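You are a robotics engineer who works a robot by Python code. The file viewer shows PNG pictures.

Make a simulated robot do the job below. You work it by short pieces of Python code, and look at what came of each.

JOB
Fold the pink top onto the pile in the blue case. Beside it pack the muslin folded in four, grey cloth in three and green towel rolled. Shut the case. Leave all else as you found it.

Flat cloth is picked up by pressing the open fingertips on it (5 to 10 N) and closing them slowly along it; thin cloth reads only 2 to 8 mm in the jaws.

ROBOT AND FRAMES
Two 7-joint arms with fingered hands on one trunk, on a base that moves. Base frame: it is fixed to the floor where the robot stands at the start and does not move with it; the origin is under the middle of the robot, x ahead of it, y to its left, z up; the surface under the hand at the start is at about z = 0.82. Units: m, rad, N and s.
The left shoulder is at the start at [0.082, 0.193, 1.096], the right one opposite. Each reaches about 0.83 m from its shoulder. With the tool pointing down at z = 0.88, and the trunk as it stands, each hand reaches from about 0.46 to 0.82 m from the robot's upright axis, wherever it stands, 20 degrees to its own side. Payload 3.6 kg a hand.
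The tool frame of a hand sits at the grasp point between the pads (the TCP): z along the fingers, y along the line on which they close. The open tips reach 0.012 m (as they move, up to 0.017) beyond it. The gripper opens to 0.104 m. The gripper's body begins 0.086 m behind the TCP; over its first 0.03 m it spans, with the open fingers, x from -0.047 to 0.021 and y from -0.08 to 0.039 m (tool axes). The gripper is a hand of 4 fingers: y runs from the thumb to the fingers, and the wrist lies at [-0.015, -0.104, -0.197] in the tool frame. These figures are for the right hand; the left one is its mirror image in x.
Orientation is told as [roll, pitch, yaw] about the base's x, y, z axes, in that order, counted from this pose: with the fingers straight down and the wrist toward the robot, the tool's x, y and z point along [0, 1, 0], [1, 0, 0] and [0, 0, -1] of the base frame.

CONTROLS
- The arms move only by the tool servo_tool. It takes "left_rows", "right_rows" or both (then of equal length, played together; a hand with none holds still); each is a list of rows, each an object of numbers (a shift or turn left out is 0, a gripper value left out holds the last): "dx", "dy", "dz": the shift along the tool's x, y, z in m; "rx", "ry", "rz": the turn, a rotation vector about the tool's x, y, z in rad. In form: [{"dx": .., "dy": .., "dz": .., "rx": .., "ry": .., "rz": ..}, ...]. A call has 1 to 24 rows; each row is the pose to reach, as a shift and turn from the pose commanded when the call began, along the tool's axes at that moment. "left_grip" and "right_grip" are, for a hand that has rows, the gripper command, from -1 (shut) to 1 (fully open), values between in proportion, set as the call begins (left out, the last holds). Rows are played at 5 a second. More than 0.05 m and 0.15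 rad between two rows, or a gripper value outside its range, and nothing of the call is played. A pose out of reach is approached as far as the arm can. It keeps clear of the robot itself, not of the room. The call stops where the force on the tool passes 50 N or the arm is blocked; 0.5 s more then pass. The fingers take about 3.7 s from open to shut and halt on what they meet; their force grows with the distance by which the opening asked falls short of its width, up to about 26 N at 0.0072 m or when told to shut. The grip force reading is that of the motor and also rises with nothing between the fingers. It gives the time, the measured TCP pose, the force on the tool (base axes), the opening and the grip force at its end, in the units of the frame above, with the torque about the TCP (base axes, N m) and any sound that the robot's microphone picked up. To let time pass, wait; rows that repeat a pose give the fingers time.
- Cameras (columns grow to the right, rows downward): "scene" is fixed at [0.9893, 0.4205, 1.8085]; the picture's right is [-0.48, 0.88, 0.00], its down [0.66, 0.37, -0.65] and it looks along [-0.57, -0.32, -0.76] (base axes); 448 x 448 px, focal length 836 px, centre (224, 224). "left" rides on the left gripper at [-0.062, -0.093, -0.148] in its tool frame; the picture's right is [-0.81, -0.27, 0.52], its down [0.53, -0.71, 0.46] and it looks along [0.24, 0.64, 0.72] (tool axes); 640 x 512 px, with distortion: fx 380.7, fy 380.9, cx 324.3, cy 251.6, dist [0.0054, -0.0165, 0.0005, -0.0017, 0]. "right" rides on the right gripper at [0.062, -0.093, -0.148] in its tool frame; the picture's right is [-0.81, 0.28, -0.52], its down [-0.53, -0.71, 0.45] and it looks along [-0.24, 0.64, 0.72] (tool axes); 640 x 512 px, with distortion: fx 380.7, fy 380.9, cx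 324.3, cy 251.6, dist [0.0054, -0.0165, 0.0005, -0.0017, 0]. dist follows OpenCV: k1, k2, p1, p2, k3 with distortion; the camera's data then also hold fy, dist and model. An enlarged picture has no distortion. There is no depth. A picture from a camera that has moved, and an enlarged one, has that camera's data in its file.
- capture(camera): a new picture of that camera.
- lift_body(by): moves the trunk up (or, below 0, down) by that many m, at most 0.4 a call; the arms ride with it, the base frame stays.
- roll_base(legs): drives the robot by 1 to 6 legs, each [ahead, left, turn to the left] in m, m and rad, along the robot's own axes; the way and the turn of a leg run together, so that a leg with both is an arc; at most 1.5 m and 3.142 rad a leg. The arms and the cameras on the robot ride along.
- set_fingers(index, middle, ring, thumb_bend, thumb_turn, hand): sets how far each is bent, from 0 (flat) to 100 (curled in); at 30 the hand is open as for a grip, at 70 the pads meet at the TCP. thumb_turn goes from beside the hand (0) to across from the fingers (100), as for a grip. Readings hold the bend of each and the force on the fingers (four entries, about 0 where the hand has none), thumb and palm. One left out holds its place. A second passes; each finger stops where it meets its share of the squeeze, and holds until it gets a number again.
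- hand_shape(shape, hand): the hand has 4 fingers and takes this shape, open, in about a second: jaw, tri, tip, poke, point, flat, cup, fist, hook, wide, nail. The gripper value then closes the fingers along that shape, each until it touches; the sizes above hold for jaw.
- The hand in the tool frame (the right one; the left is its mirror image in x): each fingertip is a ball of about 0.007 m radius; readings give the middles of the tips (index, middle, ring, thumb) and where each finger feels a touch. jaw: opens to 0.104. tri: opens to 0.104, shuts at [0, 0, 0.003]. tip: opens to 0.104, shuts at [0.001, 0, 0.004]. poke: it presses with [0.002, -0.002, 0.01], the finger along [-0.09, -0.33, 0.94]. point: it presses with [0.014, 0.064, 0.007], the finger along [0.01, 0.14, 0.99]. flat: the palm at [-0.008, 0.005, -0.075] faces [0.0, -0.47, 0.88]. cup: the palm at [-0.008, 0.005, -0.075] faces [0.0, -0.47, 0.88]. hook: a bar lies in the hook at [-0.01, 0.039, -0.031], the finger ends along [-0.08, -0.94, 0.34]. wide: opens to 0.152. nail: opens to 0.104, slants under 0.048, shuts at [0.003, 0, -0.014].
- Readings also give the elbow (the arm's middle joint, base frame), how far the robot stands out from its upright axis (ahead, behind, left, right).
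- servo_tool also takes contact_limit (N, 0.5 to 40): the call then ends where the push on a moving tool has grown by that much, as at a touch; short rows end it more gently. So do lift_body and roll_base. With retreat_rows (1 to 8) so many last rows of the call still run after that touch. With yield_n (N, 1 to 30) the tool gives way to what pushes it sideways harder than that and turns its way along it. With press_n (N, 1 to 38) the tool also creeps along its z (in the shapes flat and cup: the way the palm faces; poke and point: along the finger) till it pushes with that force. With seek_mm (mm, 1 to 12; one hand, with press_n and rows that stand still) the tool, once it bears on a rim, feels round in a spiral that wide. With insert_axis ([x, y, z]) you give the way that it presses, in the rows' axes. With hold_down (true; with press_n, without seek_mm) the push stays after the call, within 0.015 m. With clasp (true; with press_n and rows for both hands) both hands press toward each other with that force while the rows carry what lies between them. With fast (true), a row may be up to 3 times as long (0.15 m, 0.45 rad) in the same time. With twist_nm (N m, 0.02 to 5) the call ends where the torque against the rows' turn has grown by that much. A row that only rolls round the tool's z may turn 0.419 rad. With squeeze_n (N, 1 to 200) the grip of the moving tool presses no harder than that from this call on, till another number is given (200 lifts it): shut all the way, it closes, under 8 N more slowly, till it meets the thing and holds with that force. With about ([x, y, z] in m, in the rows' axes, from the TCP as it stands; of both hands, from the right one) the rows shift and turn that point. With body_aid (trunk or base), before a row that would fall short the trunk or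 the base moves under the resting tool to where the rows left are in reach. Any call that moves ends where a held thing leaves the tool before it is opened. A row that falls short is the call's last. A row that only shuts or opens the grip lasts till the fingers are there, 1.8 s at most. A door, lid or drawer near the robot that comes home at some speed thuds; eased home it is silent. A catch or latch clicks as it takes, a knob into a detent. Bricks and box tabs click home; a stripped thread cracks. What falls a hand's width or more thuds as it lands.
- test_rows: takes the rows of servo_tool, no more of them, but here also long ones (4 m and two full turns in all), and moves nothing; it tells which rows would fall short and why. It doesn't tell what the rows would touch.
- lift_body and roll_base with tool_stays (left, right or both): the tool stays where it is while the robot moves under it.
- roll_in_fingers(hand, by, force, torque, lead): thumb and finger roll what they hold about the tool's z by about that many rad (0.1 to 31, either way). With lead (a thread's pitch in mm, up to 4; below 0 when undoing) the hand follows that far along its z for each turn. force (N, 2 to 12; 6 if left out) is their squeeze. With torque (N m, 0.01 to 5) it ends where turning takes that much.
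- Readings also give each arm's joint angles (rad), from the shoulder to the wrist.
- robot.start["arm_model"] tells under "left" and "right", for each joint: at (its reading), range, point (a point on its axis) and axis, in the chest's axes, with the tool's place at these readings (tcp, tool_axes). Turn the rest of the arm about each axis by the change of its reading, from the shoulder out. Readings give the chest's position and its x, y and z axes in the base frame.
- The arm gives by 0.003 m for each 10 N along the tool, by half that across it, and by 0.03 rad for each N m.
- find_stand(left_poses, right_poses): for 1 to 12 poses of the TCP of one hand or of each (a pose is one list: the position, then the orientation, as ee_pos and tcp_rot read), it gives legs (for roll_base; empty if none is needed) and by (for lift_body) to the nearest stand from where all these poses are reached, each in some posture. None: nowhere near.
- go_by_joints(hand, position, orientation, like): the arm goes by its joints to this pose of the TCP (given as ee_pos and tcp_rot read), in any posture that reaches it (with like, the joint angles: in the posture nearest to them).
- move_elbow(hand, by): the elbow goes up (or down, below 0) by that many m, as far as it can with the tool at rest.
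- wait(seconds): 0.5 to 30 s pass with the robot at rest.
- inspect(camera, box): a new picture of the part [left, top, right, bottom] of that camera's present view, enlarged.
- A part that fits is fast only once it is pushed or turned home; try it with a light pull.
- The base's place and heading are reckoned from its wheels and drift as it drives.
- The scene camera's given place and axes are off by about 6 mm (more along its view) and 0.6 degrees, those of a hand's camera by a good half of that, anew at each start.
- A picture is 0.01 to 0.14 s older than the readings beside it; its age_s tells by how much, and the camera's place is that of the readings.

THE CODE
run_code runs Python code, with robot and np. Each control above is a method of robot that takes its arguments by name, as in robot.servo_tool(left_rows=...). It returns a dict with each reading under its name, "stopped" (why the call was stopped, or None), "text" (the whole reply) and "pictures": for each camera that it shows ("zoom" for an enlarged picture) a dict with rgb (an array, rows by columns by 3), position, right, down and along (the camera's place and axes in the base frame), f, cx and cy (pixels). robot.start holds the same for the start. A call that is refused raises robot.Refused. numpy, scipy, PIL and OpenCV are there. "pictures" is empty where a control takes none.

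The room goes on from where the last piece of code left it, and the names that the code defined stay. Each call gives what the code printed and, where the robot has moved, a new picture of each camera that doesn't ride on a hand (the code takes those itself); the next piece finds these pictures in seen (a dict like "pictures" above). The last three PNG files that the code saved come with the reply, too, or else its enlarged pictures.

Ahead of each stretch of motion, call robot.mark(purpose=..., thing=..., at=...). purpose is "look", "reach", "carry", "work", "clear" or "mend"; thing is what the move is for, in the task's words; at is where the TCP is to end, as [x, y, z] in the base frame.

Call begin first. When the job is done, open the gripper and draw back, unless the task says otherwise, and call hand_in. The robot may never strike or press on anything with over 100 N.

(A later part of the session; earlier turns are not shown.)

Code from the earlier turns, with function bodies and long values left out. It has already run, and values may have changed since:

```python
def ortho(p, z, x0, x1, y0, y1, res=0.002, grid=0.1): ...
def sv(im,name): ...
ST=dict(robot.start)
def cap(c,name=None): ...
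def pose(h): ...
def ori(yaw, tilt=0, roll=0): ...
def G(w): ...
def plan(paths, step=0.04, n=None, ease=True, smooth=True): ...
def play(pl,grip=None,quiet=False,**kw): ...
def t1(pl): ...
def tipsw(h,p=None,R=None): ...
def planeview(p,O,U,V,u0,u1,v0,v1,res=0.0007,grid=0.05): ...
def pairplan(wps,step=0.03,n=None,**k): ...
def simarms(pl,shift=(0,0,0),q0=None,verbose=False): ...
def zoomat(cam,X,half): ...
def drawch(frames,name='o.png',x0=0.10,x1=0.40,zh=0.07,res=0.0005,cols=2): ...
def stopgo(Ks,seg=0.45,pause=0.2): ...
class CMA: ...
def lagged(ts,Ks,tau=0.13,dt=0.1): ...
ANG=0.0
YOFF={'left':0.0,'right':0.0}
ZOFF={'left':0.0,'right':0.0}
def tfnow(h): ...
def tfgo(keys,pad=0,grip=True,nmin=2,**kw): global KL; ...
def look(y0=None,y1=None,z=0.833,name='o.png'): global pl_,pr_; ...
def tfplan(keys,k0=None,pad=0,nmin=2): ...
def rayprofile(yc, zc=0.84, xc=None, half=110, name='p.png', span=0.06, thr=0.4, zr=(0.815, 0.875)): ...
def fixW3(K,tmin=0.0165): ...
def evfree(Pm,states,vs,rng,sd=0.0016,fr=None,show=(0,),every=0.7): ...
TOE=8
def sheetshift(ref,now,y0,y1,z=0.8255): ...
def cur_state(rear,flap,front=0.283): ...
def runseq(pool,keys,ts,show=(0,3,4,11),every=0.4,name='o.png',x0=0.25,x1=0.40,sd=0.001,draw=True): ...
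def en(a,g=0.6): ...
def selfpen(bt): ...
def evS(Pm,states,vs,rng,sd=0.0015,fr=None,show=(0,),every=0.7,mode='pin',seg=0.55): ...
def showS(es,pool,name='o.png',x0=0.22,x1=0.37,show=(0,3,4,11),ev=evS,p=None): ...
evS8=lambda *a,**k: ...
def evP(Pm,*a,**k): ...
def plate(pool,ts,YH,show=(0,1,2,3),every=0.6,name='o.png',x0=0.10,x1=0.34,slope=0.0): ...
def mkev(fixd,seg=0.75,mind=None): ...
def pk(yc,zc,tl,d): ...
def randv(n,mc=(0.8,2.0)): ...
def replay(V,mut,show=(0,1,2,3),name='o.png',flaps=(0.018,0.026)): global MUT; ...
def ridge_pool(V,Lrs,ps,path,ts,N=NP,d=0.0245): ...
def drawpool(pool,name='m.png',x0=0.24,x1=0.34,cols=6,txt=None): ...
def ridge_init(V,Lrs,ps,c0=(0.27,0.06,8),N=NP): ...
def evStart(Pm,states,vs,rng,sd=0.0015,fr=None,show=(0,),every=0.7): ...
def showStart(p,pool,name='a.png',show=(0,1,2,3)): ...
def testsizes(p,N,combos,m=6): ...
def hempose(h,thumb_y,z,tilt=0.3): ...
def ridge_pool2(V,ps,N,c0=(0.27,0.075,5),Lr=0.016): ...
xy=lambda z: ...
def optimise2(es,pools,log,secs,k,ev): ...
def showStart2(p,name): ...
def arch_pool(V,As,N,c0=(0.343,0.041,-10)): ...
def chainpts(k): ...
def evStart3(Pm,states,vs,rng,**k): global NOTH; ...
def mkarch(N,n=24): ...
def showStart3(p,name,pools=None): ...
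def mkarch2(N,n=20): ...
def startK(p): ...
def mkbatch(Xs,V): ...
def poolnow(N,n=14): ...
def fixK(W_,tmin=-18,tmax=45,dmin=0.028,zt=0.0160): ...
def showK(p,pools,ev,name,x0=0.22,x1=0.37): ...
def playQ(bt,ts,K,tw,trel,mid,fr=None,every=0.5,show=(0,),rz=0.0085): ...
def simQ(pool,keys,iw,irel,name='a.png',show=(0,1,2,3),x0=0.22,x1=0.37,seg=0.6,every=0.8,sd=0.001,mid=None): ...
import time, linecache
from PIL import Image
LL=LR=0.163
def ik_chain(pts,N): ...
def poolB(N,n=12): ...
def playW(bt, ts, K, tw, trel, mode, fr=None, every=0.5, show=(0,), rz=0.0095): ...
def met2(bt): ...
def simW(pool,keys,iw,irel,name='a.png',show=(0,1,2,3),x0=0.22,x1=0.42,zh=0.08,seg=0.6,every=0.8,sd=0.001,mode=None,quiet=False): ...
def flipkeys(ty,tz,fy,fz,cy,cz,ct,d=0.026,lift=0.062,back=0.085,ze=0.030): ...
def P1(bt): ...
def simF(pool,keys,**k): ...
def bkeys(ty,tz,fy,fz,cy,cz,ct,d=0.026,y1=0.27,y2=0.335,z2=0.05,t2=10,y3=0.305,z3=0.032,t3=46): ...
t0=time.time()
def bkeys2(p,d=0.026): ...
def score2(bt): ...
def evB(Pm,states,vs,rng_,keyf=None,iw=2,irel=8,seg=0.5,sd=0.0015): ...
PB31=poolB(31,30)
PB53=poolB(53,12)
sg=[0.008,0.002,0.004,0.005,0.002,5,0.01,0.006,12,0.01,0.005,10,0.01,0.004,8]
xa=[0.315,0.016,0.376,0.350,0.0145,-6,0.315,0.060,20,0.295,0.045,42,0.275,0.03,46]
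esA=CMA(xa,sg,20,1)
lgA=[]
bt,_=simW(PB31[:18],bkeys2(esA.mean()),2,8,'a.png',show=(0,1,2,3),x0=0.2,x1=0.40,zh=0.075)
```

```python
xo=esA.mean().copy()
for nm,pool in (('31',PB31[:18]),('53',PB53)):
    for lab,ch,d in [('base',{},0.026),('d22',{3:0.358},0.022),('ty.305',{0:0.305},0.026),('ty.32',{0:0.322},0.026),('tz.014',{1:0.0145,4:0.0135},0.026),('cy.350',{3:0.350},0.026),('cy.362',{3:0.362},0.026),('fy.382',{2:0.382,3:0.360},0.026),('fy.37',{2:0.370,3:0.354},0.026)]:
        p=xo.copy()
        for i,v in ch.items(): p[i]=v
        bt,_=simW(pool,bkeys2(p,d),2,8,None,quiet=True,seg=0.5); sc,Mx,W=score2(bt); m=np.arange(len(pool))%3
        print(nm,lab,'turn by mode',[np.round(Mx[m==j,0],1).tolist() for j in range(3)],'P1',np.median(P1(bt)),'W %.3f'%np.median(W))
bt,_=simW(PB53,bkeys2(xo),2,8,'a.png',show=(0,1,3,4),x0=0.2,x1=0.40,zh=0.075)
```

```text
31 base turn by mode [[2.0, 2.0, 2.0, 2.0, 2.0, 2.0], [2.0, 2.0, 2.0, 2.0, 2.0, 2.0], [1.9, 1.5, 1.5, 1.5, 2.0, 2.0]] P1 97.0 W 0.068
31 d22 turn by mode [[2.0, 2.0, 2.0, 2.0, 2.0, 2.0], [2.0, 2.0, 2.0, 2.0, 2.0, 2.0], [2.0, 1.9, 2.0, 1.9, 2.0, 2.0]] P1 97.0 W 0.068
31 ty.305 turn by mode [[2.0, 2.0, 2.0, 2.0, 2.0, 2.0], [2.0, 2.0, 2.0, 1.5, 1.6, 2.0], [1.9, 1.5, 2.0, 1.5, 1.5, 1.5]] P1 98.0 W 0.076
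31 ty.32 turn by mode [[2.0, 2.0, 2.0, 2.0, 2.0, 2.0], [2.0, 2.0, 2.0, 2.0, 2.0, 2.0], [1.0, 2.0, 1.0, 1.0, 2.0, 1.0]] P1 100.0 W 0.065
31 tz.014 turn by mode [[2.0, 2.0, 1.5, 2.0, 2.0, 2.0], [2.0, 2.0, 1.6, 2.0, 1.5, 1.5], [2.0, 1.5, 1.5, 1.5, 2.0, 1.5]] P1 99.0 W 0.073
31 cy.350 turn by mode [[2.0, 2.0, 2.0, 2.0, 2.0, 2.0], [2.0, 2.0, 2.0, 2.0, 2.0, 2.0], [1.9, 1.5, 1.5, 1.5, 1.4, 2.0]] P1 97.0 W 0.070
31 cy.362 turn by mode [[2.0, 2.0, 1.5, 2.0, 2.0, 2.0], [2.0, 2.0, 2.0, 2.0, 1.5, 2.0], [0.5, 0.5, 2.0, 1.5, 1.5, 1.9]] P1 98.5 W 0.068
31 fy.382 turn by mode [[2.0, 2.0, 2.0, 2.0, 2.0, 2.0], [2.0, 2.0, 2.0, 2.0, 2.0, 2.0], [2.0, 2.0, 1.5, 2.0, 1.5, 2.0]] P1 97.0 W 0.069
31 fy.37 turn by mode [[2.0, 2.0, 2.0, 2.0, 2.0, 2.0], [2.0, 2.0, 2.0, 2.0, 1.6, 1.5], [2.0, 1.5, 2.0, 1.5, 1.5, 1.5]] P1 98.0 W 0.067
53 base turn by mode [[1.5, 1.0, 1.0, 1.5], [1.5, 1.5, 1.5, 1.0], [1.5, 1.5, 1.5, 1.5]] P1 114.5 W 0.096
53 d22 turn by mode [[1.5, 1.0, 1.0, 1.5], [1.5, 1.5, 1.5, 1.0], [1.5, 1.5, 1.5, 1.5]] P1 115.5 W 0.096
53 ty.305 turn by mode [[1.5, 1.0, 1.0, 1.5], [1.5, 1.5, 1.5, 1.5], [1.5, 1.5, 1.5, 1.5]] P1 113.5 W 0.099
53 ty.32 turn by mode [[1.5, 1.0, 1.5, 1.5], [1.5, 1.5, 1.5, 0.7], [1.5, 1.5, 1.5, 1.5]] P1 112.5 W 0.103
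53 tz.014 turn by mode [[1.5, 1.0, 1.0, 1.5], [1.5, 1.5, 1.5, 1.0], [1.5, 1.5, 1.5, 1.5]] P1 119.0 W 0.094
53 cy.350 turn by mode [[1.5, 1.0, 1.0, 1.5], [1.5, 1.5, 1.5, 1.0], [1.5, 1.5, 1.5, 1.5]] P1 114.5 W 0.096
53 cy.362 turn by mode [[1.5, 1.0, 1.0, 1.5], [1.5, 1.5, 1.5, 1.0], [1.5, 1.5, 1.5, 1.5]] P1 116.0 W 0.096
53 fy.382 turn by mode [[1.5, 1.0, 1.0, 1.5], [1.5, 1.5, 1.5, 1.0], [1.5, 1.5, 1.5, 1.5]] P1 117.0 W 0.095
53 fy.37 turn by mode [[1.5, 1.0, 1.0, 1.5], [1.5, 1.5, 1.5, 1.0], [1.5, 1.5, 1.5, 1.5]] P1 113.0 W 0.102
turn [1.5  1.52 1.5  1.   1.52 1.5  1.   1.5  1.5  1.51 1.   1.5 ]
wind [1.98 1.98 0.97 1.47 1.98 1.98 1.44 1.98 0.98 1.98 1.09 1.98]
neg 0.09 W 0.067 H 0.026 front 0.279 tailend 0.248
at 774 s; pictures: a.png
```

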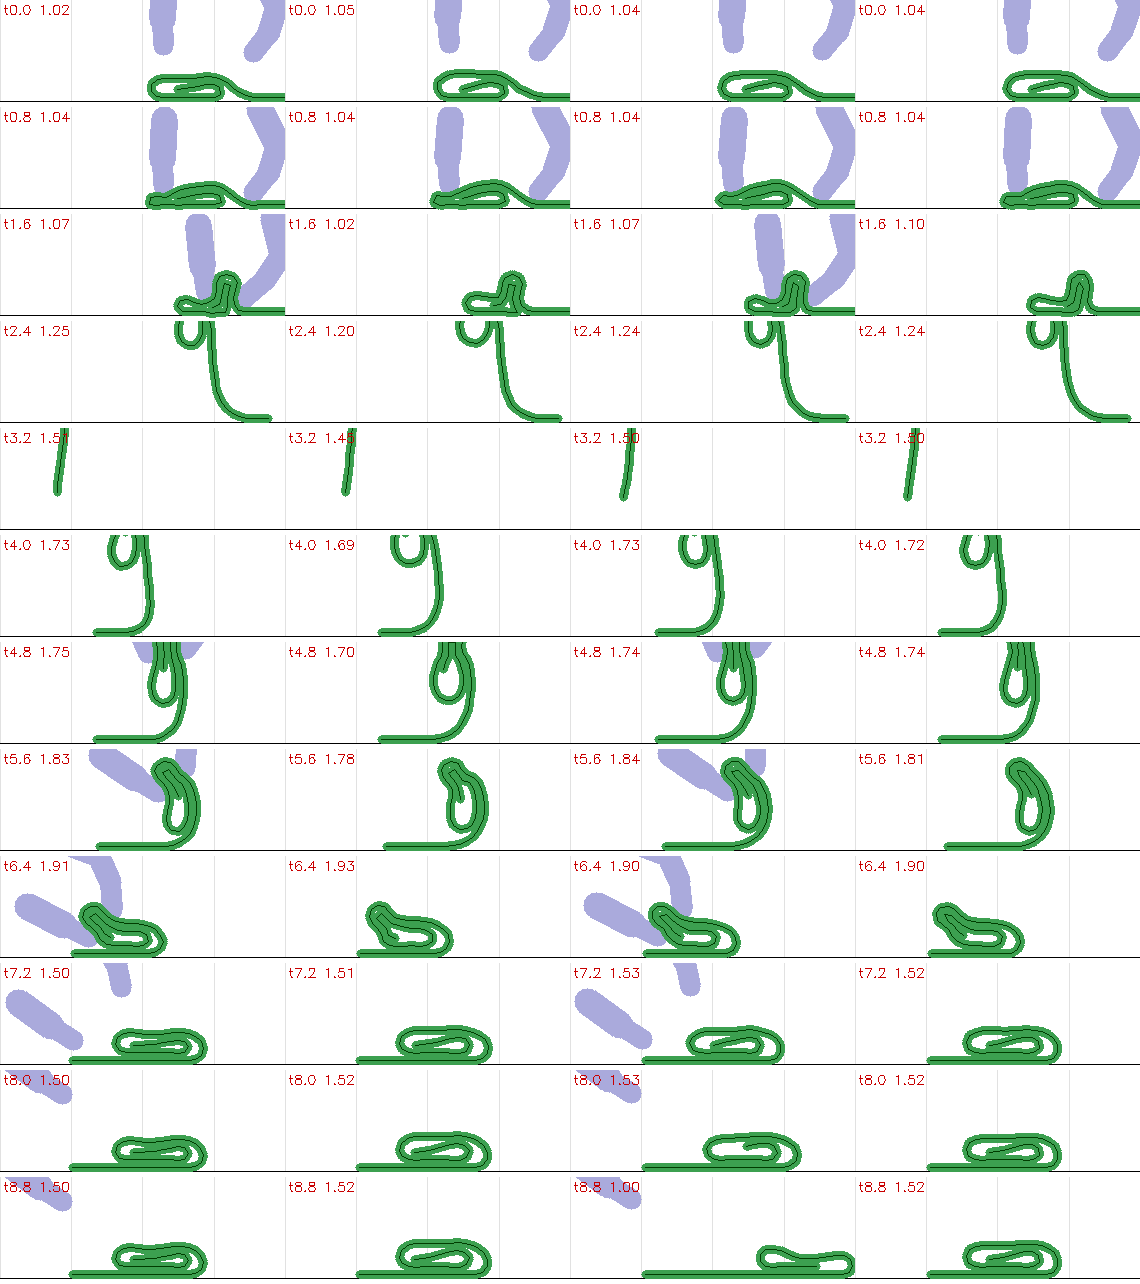

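```python
print(YOFF,ZOFF,ANG,LR,TOE,tfnow('left'),tfnow('right'))
ims=[]
for xc in (0.95,1.04):
    pts=rayprofile(0.358,0.84,xc,half=130,span=0.06,name='p.png'); ims.append(np.array(Image.open('p.png')))
sv(np.vstack(ims),'p.png')
pl_=cap('left','l'); pr_=cap('right','r')
a=ortho(pr_,0.838,0.86,1.0,0.29,0.42,0.0003,0.01); b=ortho(pl_,0.838,1.0,1.14,0.29,0.42,0.0003,0.01)
sv(np.hstack([en(a,0.8),en(b,0.8)]),'o.png')
```

```text
{'left': 0.0, 'right': 0.0} {'left': 0.0, 'right': 0.0} 0.0 0.163 8 [0.2876 0.0698 0.3617 0.0693] [0.2878 0.0686 0.3618 0.0681]
at 774 s; pictures: l.png, r.png, o.png
```

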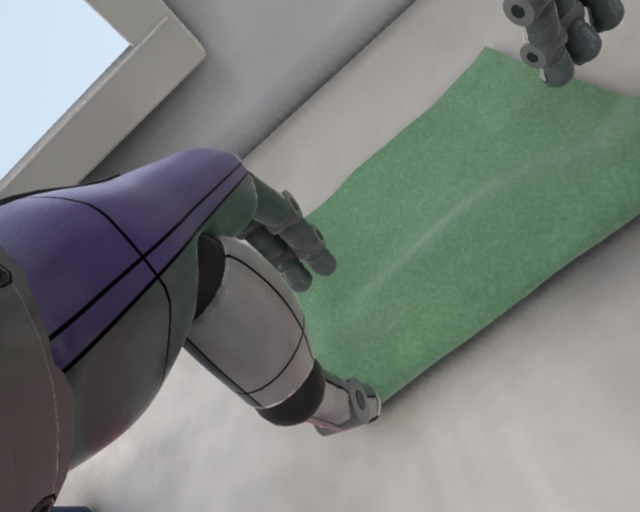

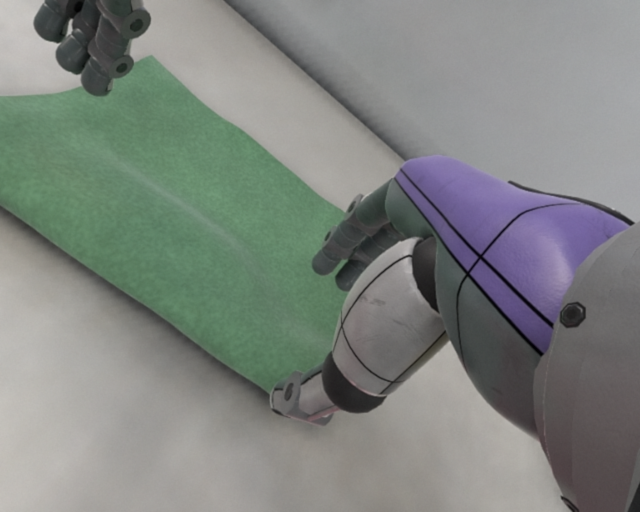

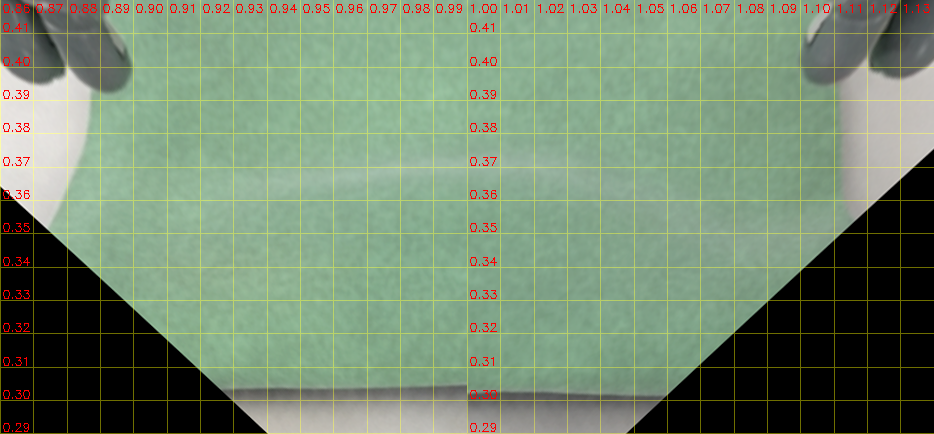

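View /tmp/p.png

```text
The path /tmp/p.png does not exist. Please provide a valid path.
```

```python
sv(np.vstack(ims),'q.png'); import os; print(os.getcwd())
```

```text
/workdir/runs/start0
at 774 s; pictures: q.png
```

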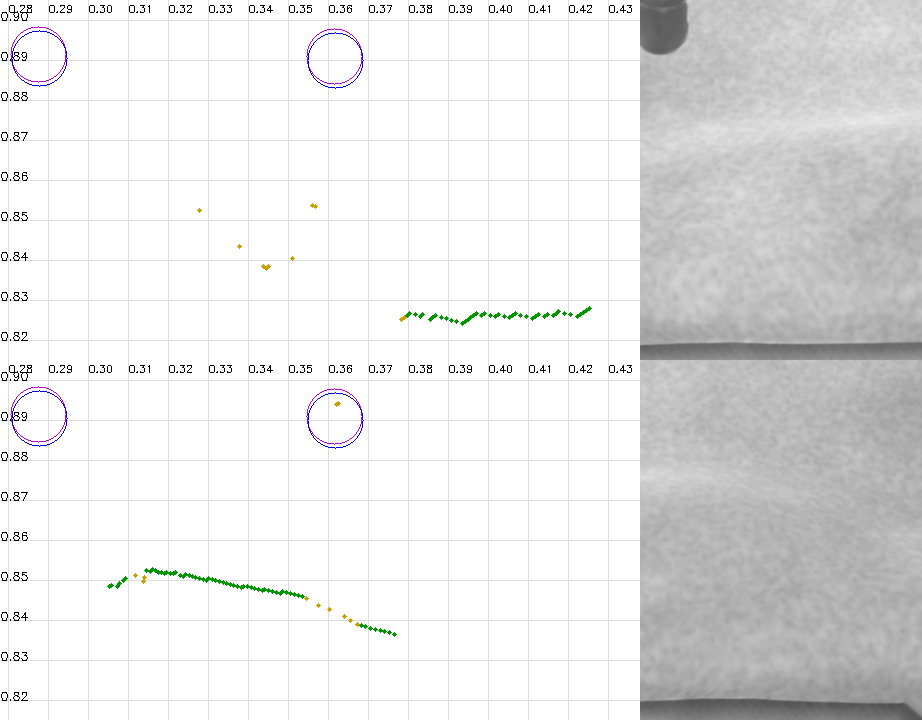

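```python
LR=LL=0.164; XR=0.9955
KL=tuple((tfnow('left')+tfnow('right'))/2)
robot.mark(purpose='reach',thing='green towel',at=[0.9135,0.343,0.839])
keys=[(0.310,0.040,0.374,0.036),(0.312,0.0168,0.374,0.0117)]
pl,w,k=tfplan(keys); print(t1(pl),len(pl['left']),w); simarms(pl)
r=tfgo(keys,pad=1)
look(0.27,0.42,z=0.836)
sv(np.hstack([en(pl_['rgb'],0.8),en(pr_['rgb'],0.8)]),'raw.png')
```

```text
['every row is in reach'] 7 0.04744239437125467
   left err 0.000 clear[case,tub,table] [0.096 0.491 0.157] elbow end [0.72 0.01 1.05]
   right err 0.000 clear[case,tub,table] [0.429 0.141 0.145] elbow end [1.25 0.   1.04]
t=776.0 stop=None
  left [0.3123 0.0181 0.3732 0.0127] tilt -4 F [-0.2, 0.0, 2.2] w 0.0475 gf 0.0
  right [0.3126 0.0175 0.3741 0.0121] tilt -3 F [0.1, 0.7, 0.9] w 0.0464 gf 0.2
at 776 s; pictures: scene, r.png, o.png, raw.png
```

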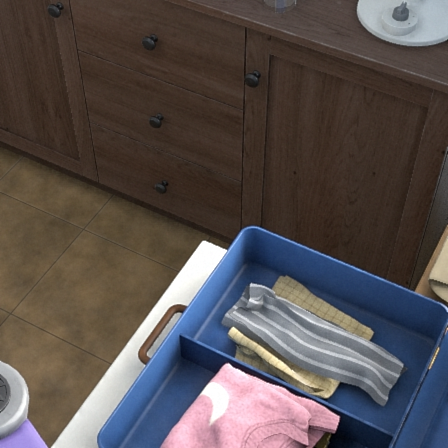

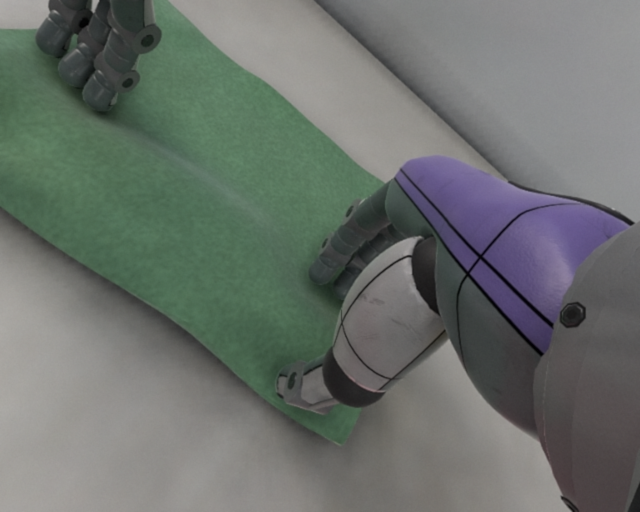

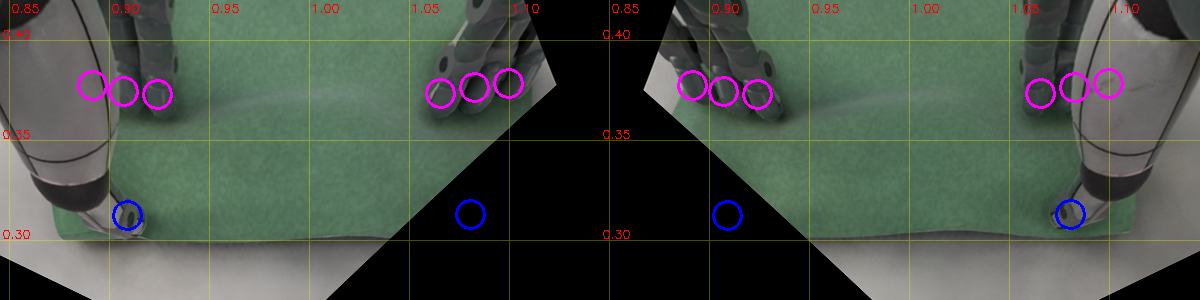

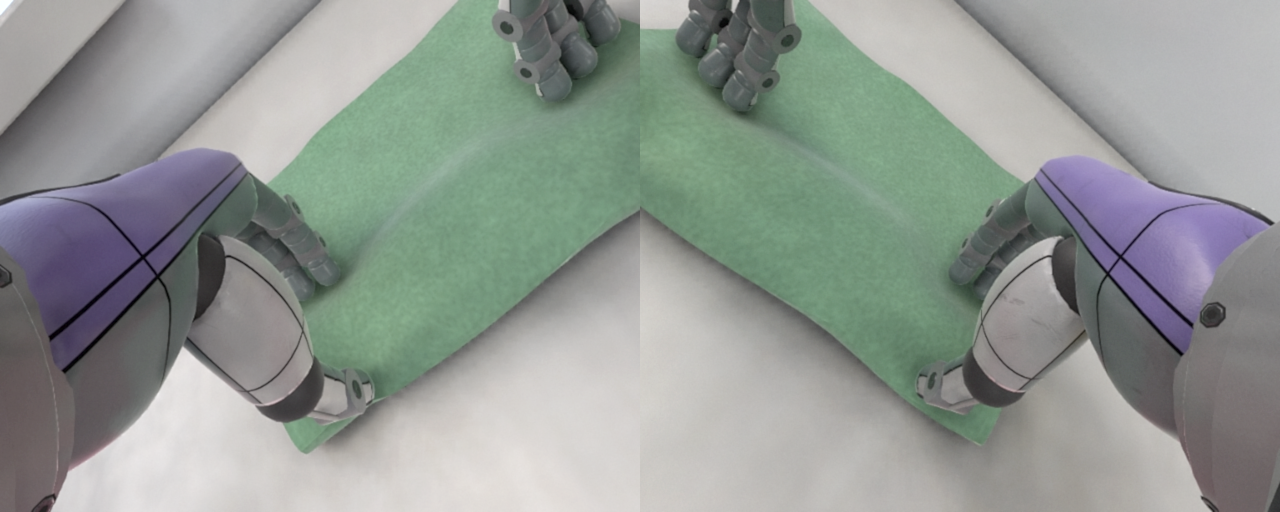

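```python
r=tfgo([(0.336,0.0160,0.371,0.0112)],pad=0)
look(0.27,0.42,z=0.836)
sv(np.hstack([en(pl_['rgb'],0.8),en(pr_['rgb'],0.8)]),'raw.png')
```

```text
t=777.4 stop=None
  left [0.347  0.0172 0.3667 0.0121] tilt -6 F [0.5, 0.4, 0.5] w 0.0158 gf 4.8
  right [0.3451 0.0174 0.3663 0.0132] tilt -6 F [0.5, 0.5, 0.8] w 0.0152 gf 4.5
at 778 s; pictures: scene, r.png, o.png, raw.png
```

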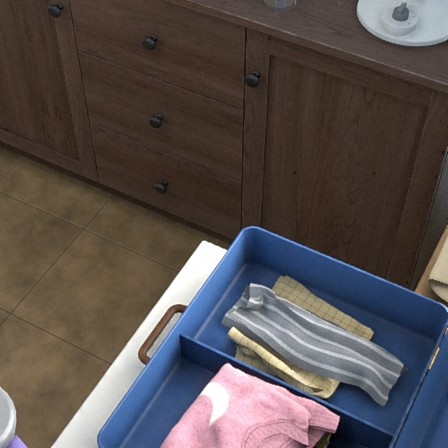

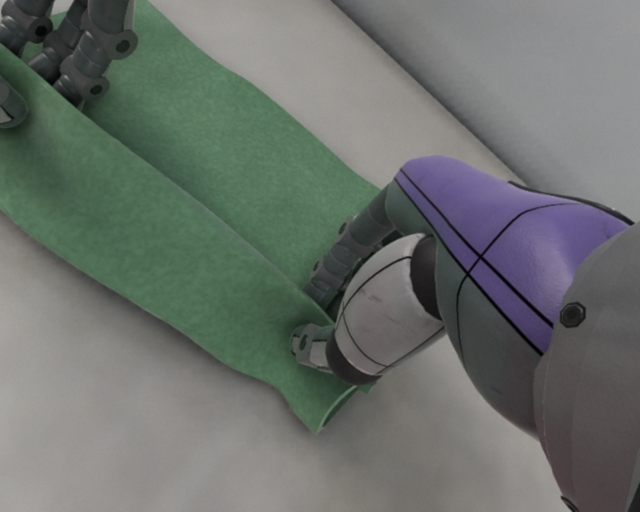

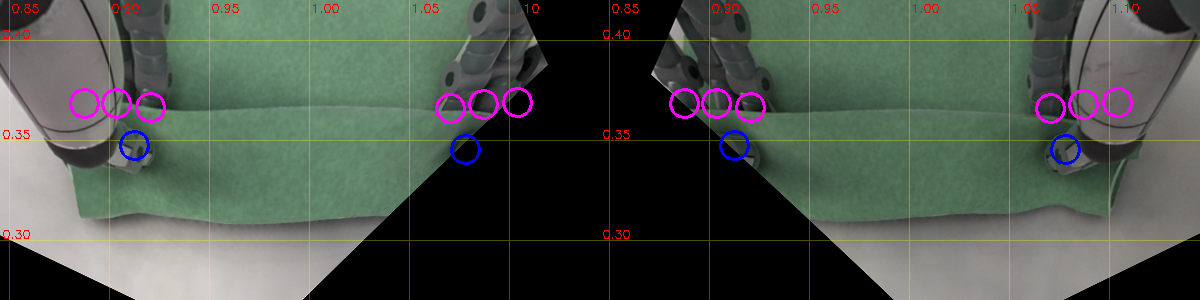

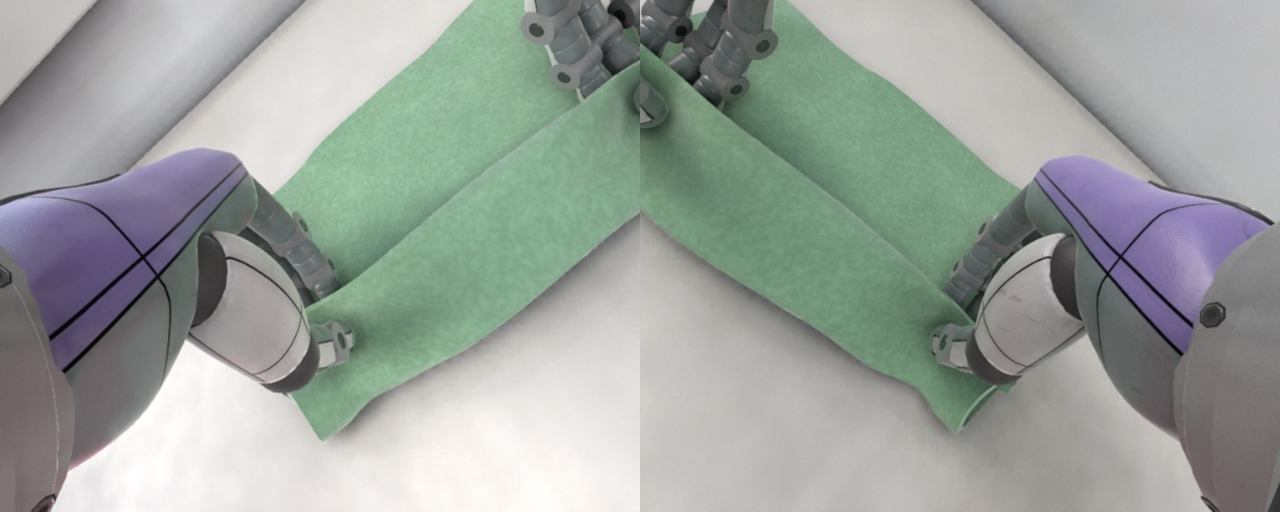

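```python
za=zoomat('right',[1.105,0.33,0.835],55); zb=zoomat('left',[0.885,0.33,0.835],55)
sv(np.hstack([en(zb['rgb'],0.7),en(za['rgb'],0.7)]),'raw.png'); print(tipsw('left'),tipsw('right'),{k:v for k,v in ST.items() if 'finger forces' in k})
pts=rayprofile(0.345,0.845,0.995,half=130,span=0.06,name='p.png')
```

```text
[[0.9206 0.3662 0.8337]
 [0.904  0.3684 0.8343]
 [0.8879 0.368  0.8361]
 [0.9127 0.347  0.8389]] [[1.0707 0.3658 0.835 ]
 [1.0875 0.3677 0.8344]
 [1.1045 0.3686 0.8361]
 [1.0784 0.3451 0.8391]] {'left_finger forces': [0.1, 0.0, 0.0, 0.0, 0.0, 0.1], 'right_finger forces': [0.1, 0.1, 0.0, 0.1, 0.0, 0.0]}
at 778 s; pictures: raw.png, p.png
```

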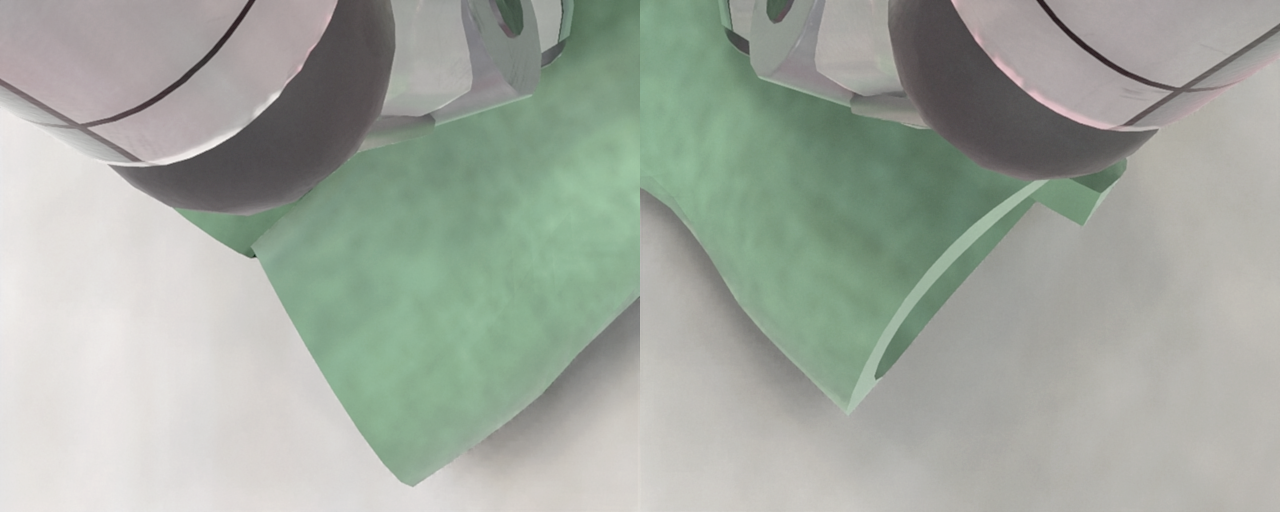

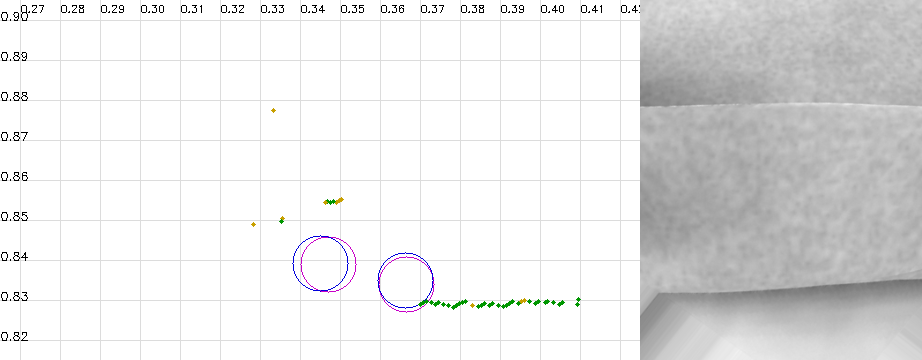

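```python
robot.mark(purpose='work',thing='green towel',at=[0.9135,0.27,0.847])
a0,_=pose('left'); b0,_=pose('right'); m0=(a0+b0)/2; L0=np.linalg.norm(b0-a0); print(m0,L0)
pl=pairplan([(m0+[0,0,0.02],0,L0+0.001,-4,8),(m0+[0,-0.008,0.055],0,L0+0.002,2,8)],step=0.014); print(t1(pl),len(pl['left']))
r=play(pl)
pl_=cap('left','l'); pr_=cap('right','r'); sv(np.hstack([en(pl_['rgb'],0.8),en(pr_['rgb'],0.8)]),'raw.png')
za=zoomat('right',[1.105,0.34,0.865],75); zb=zoomat('left',[0.885,0.34,0.865],75)
sv(np.hstack([en(zb['rgb'],0.7),en(za['rgb'],0.7)]),'z.png')
```

```text
[0.9954 0.3539 0.8387] 0.16480436887412914
['every row is in reach'] 5
  extra: {'stopped in row 5 (left hand)': 'the held thing left the tool; the commanded pose is now the measured one'}
t=779.7 stop=stopped in row 5 (left hand): the held thing left the tool; the commanded pose is now the measured one
 left pos=[0.912  0.346  0.8944] rot=[ 0.  -2.  81.8] F=[-0.3, -0.1, 0.1] w=0.0156 gf=0.1 ff=[0.0, 0.0, 0.0, 0.0, 0.1, 0.0]
 right pos=[1.0792 0.3461 0.8938] rot=[-0.3 -1.7 97.6] F=[0.3, 0.5, 0.7] w=0.0154 gf=0.1 ff=[0.0, 0.0, 0.1, 0.0, 0.1, 0.0]
at 780 s; pictures: scene, r.png, raw.png, z.png
```

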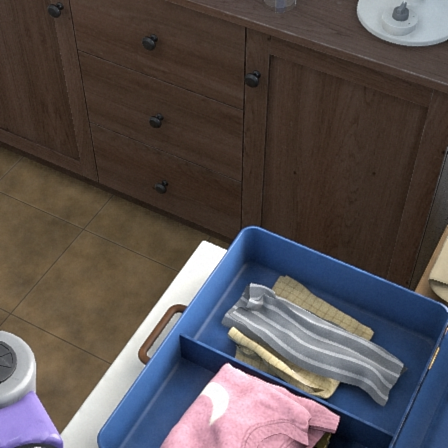

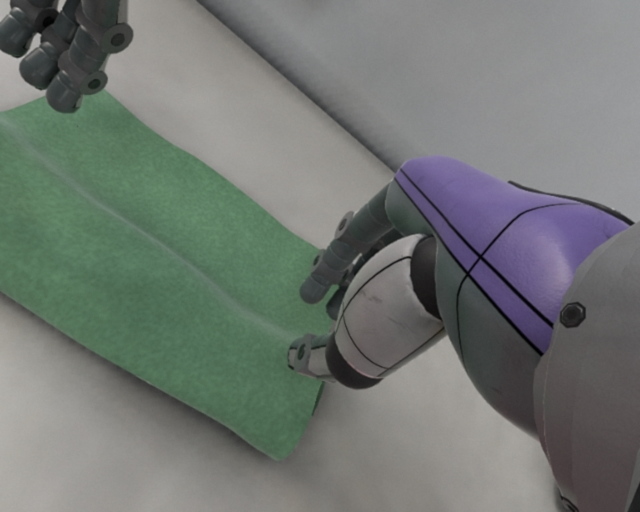

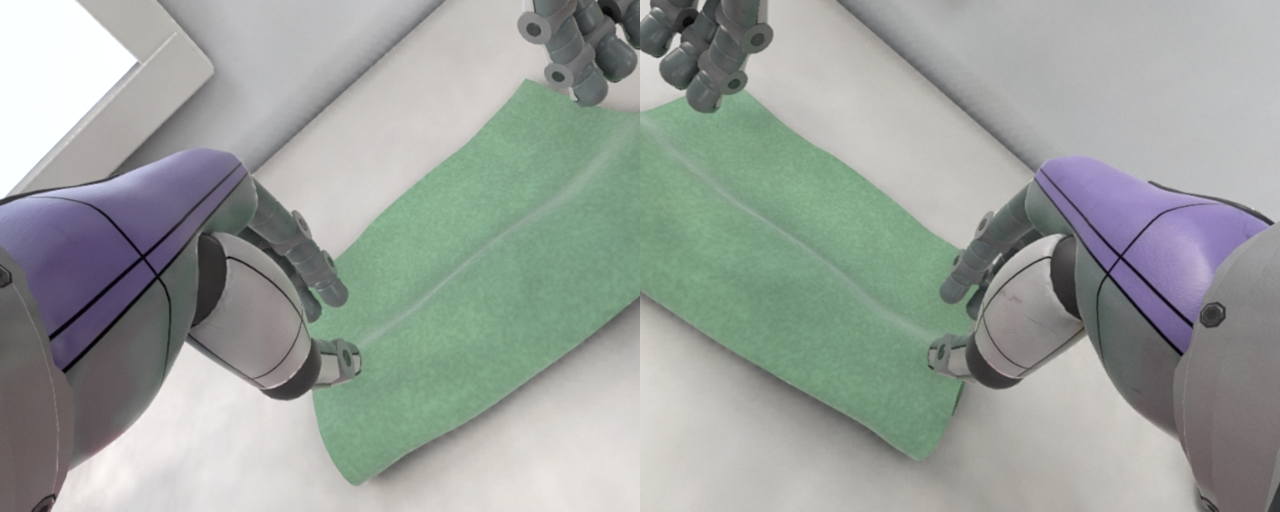

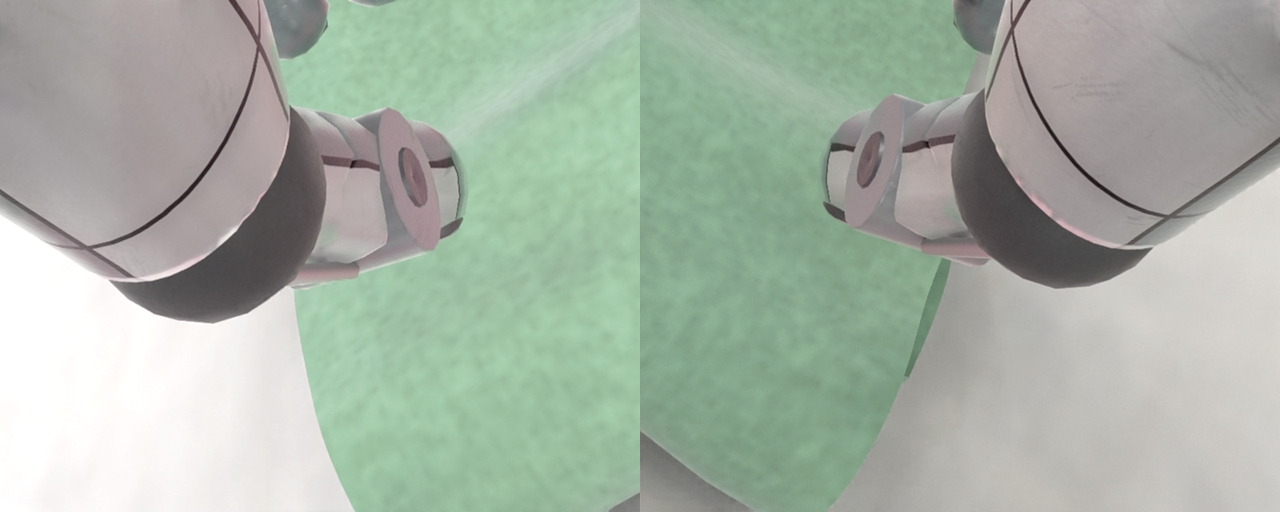

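```python
KL=tuple((tfnow('left')+tfnow('right'))/2)
look(0.26,0.48,z=0.832)
pts=rayprofile(0.35,0.84,0.995,half=130,span=0.07,name='p.png')
```

```text
at 780 s; pictures: r.png, o.png, p.png
```

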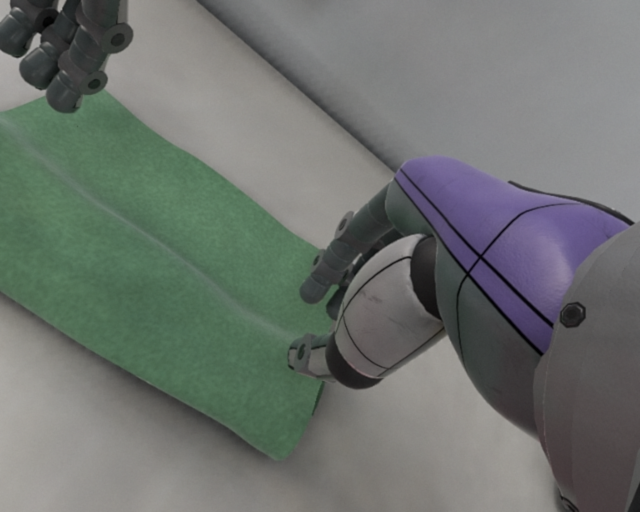

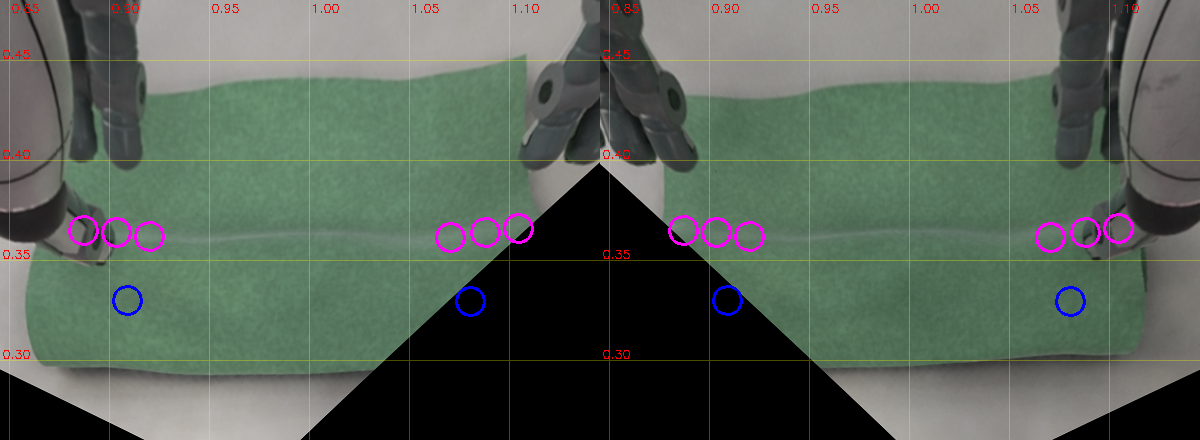

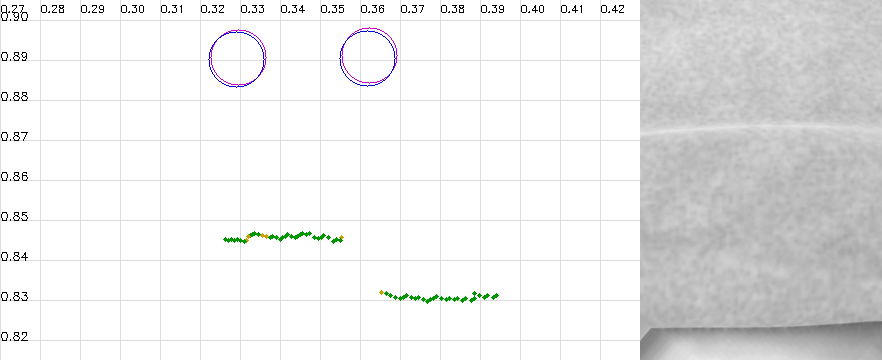

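```python
def outl(bt):
    o=[]
    for b in range(bt.n):
        Zb=bt.Z[b]; i=np.nonzero(Zb.imag>0.010)[0]; i=i[0] if len(i) else 0
        top=np.array([Zb.imag[np.abs(Zb.real-y)<0.006].max() if (np.abs(Zb.real-y)<0.006).any() else 0 for y in (0.33,0.35)])
        o.append((Zb.real.min()-0.00275,Zb[i].real,Zb[0].real,*(top+0.00275),Zb[-1].real))
    return np.array(o)
cand=[]
for h in (0.022,0.03,0.04,0.05,0.06):
    keys=[(0.312,0.04,0.374,0.036),(0.312,0.017,0.374,0.012),pk(0.356,0.0145,-10,0.024),pk(0.354-0.1*(h-0.015),h,-2,0.024),pk(0.346,0.09,0,0.04)]
    bt,_=simW(PB31,keys,2,3,None,quiet=True); o=outl(bt); p1=P1(bt); print(h,np.round(np.median(o,0),3),np.median(p1))
    for b in range(bt.n): cand.append((bt.X(b),PB31[b][1],o[b],p1[b],h))
tgt=np.array([0.296,0.360,0.441,0.020,0.020]); err=[np.linalg.norm((c[2][:5]-tgt)*[1,1,0.6,1,1]) for c in cand]; o_=np.argsort(err)[:16]
for i in o_: print(np.round(cand[i][2],3),cand[i][3],cand[i][4],round(err[i],4))
drawch([(cand[i][0],[],'%.0f'%cand[i][3]) for i in o_[:12]],'o.png',x0=0.28,x1=0.46,zh=0.04,cols=3,res=0.0005)
```

```text
0.022 [0.309 0.363 0.469 0.019 0.019 0.331] 123.5
0.03 [0.308 0.363 0.467 0.02  0.018 0.333] 128.0
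0.04 [0.309 0.366 0.461 0.021 0.019 0.332] 123.0
0.05 [0.309 0.366 0.454 0.02  0.02  0.33 ] 128.5
0.06 [0.305 0.369 0.445 0.02  0.019 0.327] 129.5
[0.295 0.363 0.441 0.015 0.019 0.335] 156.0 0.022 0.006
[0.3   0.356 0.442 0.022 0.018 0.311] 131.0 0.06 0.0067
[0.29  0.359 0.444 0.017 0.018 0.33 ] 146.0 0.04 0.0072
[0.29  0.359 0.445 0.017 0.017 0.329] 145.0 0.022 0.0077
[0.304 0.359 0.444 0.02  0.019 0.313] 132.0 0.06 0.0083
[0.292 0.364 0.432 0.016 0.02  0.332] 160.0 0.04 0.0088
[0.289 0.356 0.441 0.017 0.018 0.329] 147.0 0.03 0.0089
[0.295 0.359 0.454 0.016 0.018 0.332] 140.0 0.05 0.0091
[0.294 0.367 0.437 0.016 0.019 0.334] 158.0 0.022 0.0092
[0.296 0.36  0.456 0.017 0.018 0.332] 138.0 0.05 0.0094
[0.296 0.36  0.456 0.017 0.018 0.331] 138.0 0.05 0.0094
[0.295 0.368 0.437 0.016 0.019 0.335] 160.0 0.03 0.0094
[0.305 0.36  0.445 0.022 0.019 0.314] 131.0 0.06 0.0095
[0.288 0.356 0.442 0.017 0.018 0.328] 146.0 0.022 0.0096
[0.305 0.359 0.445 0.023 0.019 0.313] 128.0 0.06 0.0096
[0.305 0.359 0.445 0.023 0.019 0.314] 130.0 0.06 0.0097
at 780 s; pictures: o.png
```

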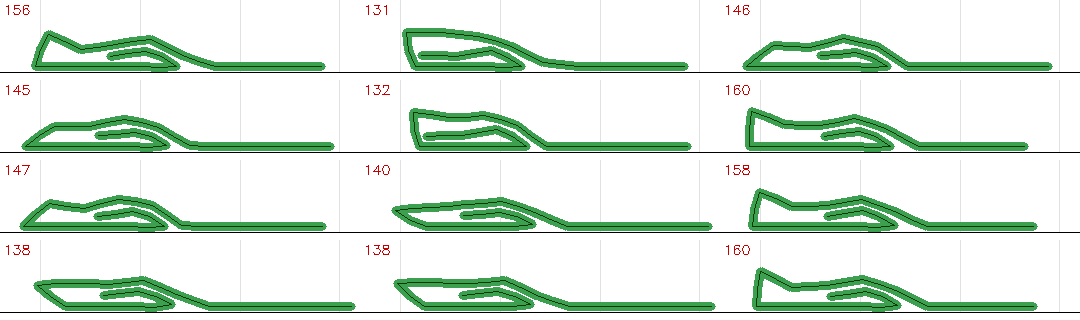

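```python
PC31=[((cand[i][0],None,None),cand[i][1]) for i in np.argsort(err)[:24]]
for dr in (0.02,0.028,0.036):
    kD=[(0.31,0.045,0.376,0.03),(0.31,0.033,0.376,0.0112),(0.31,0.033,0.376+dr,0.0112),(0.31,0.04,0.376+dr,0.025)]
    bt,_=simW(PC31,kD,99,99,None,quiet=True); print(dr,P1(bt),np.round(np.median(outl(bt),0),3))
    if dr==0.028: btD=bt
drawch([(btD.X(i),[],'%.0f'%P1(btD)[i]) for i in range(12)],'o.png',x0=0.28,x1=0.48,zh=0.04,cols=3,res=0.0005)
PD31=[((btD.X(i),None,None),PC31[i][1]) for i in range(btD.n)]
for nm,pool,ty in (('slack',PC31,0.303),('dragged',PD31,0.313)):
    p=xo.copy(); p[0]=ty; p[3]=0.358
    bt,_=simW(pool,bkeys2(p,0.023),2,8,None,quiet=True,seg=0.5); sc,Mx,W=score2(bt); m=np.arange(len(pool))%3
    print(nm,[np.round(Mx[m==j,0],1).tolist() for j in range(3)],'P1',P1(bt),'W %.3f'%np.median(W))
```

```text
0.02 [144. 124. 144. 143. 124. 144. 144. 140. 151. 138. 138. 144. 131. 144. 124. 130. 131. 124. 159. 123. 124. 145. 144. 128.] [0.303 0.365 0.459 0.017 0.019 0.333]
0.028 [144. 124. 146. 144. 124. 144. 143. 140. 144. 138. 138. 144. 131. 144. 128. 123. 131. 120. 144. 123. 124. 144. 144. 129.] [0.307 0.372 0.467 0.017 0.019 0.336]
0.036 [149. 132. 144. 144. 124. 144. 143. 140. 144. 138. 138. 153. 131. 144. 124. 130. 131. 110. 144. 123. 124. 145. 144. 125.] [0.305 0.372 0.459 0.016 0.019 0.336]
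slack [[1.5, 1.5, 1.4, 1.5, 2.0, 2.0, 1.4, 1.8], [2.0, 2.0, 1.5, 1.6, 1.8, 2.0, 1.5, 1.6], [1.8, 1.5, 1.5, 1.6, 2.0, 1.5, 2.0, 2.0]] P1 [149. 105. 131. 139. 105. 164. 136. 133. 161. 140. 145. 158. 104. 139. 100. 103. 104. 140. 143. 125. 103. 124. 137. 106.] W 0.078
dragged [[1.5, 1.8, 1.5, 1.7, 2.0, 1.5, 1.7, 1.5], [2.0, 2.0, 1.5, 1.8, 1.5, 2.0, 2.0, 2.0], [1.7, 1.0, 1.0, 1.0, 1.0, 2.0, 2.0, 1.9]] P1 [144. 105. 139. 125. 103. 255. 144. 146. 249. 141. 124. 255. 105. 141. 255. 110. 100.  82. 144.  95.  98. 142.  71. 106.] W 0.078
at 780 s; pictures: o.png
```

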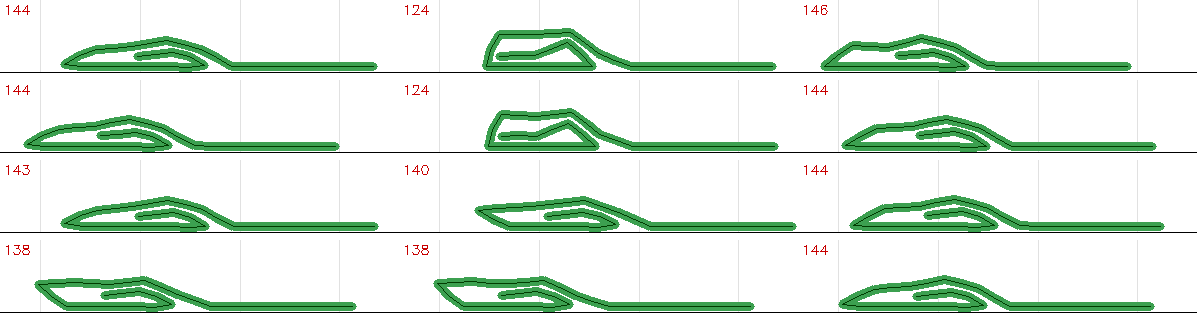

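```python
def camof(h,p,R):
    s=1 if h=='right' else -1
    c=p+R@np.array([0.062*s,-0.093,-0.148]); rt=R@np.array([-0.81,0.28*s,-0.52*s]); dn=R@np.array([-0.53*s,-0.71,0.45]); al=R@np.array([-0.24*s,0.64,0.72]); return c,rt,dn,al
E_=np.array([1.115,0.33,0.835])
for P_,yaw,tl in [([1.17,0.37,0.885],115,15),([1.19,0.37,0.88],120,20),([1.17,0.38,0.875],130,25),([1.16,0.39,0.87],140,30),([1.20,0.39,0.87],125,30)]:
    c,rt,dn,al=camof('right',np.array(P_),ori(yaw,tl)); d=E_-c; pl=plan({'right':[(np.array(P_),ori(yaw,tl))]},step=0.035)
    print(P_,yaw,tl,'cam',np.round(c,3),'px',np.round([324+381*(d@rt)/(d@al),252+381*(d@dn)/(d@al)]),'facing %.2f'%(-d[0]/np.linalg.norm(d)),t1(pl),len(pl['right'])); simarms(pl)
```

```text
[1.17, 0.37, 0.885] 115 15 cam [1.168 0.228 1.004] px [144. 329.] facing 0.26 ['every row is in reach'] 5
   right err 0.000 clear[case,tub,table] [0.462 0.107 0.144] elbow end [ 1.33 -0.04  1.03]
[1.19, 0.37, 0.88] 120 20 cam [1.205 0.219 0.987] px [126. 287.] facing 0.43 ['every row is in reach'] 6
   right err 0.000 clear[case,tub,table] [0.462 0.092 0.133] elbow end [ 1.34 -0.05  1.02]
[1.17, 0.38, 0.875] 130 25 cam [1.217 0.228 0.97 ] px [141. 303.] facing 0.52 ['every row is in reach'] 8
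   right err 0.000 clear[case,tub,table] [0.458 0.087 0.116] elbow end [ 1.32 -0.04  1.  ]
[1.16, 0.39, 0.87] 140 30 cam [1.239 0.243 0.952] px [140. 300.] facing 0.65 ['every row is in reach'] 10
   right err 0.001 clear[case,tub,table] [0.456 0.087 0.116] elbow end [1.25 0.   1.03]
[1.2, 0.39, 0.87] 125 30 cam [1.238 0.228 0.952] px [ 82. 262.] facing 0.62 ['every row is in reach'] 8
   right err 0.000 clear[case,tub,table] [0.459 0.07  0.105] elbow end [ 1.32 -0.05  0.99]
at 780 s; pictures: scene
```

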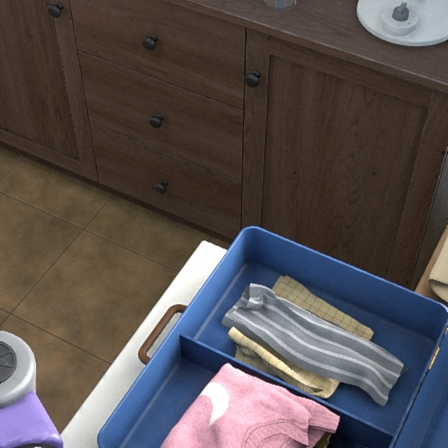

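```python
robot.mark(purpose='look',thing='green towel',at=[1.175,0.38,0.878])
pl=plan({'right':[(np.array([1.175,0.38,0.878]),ori(130,26))]},step=0.035); r=play(pl)
def endview(cam,x,yc,zc=0.835,half=70,name='e.png',span=0.06):
    z_=zoomat(cam,[x,yc,zc],half)
    a=planeview(z_,np.array([x,0,0]),[0,1,0],[0,0,1],yc-span,yc+span,0.812,0.875,res=0.0002,grid=0.01)
    b=en(z_['rgb'],0.7); a=en(a,0.7); a=np.vstack([a,np.zeros((max(0,b.shape[0]-a.shape[0]),a.shape[1],3),np.uint8)])[:b.shape[0]]
    sv(np.hstack([b,a]),name); return z_
z_=endview('right',1.11,0.335)
```

```text
extra: {'stopped in row 1 (left hand)': 'the held thing left the tool; the commanded pose is now the measured one'}
t=780.3 stop=stopped in row 1 (left hand): the held thing left the tool; the commanded pose is now the measured one
 right pos=[1.0866 0.3483 0.8922] rot=[ 0.4 -3.2 99.7] F=[-0.1, 0.8, 0.7] w=0.0176 gf=0.1 ff=[0.0, 0.0, 0.0, 0.0, 0.1, 0.0]
at 780 s; pictures: scene, e.png
```

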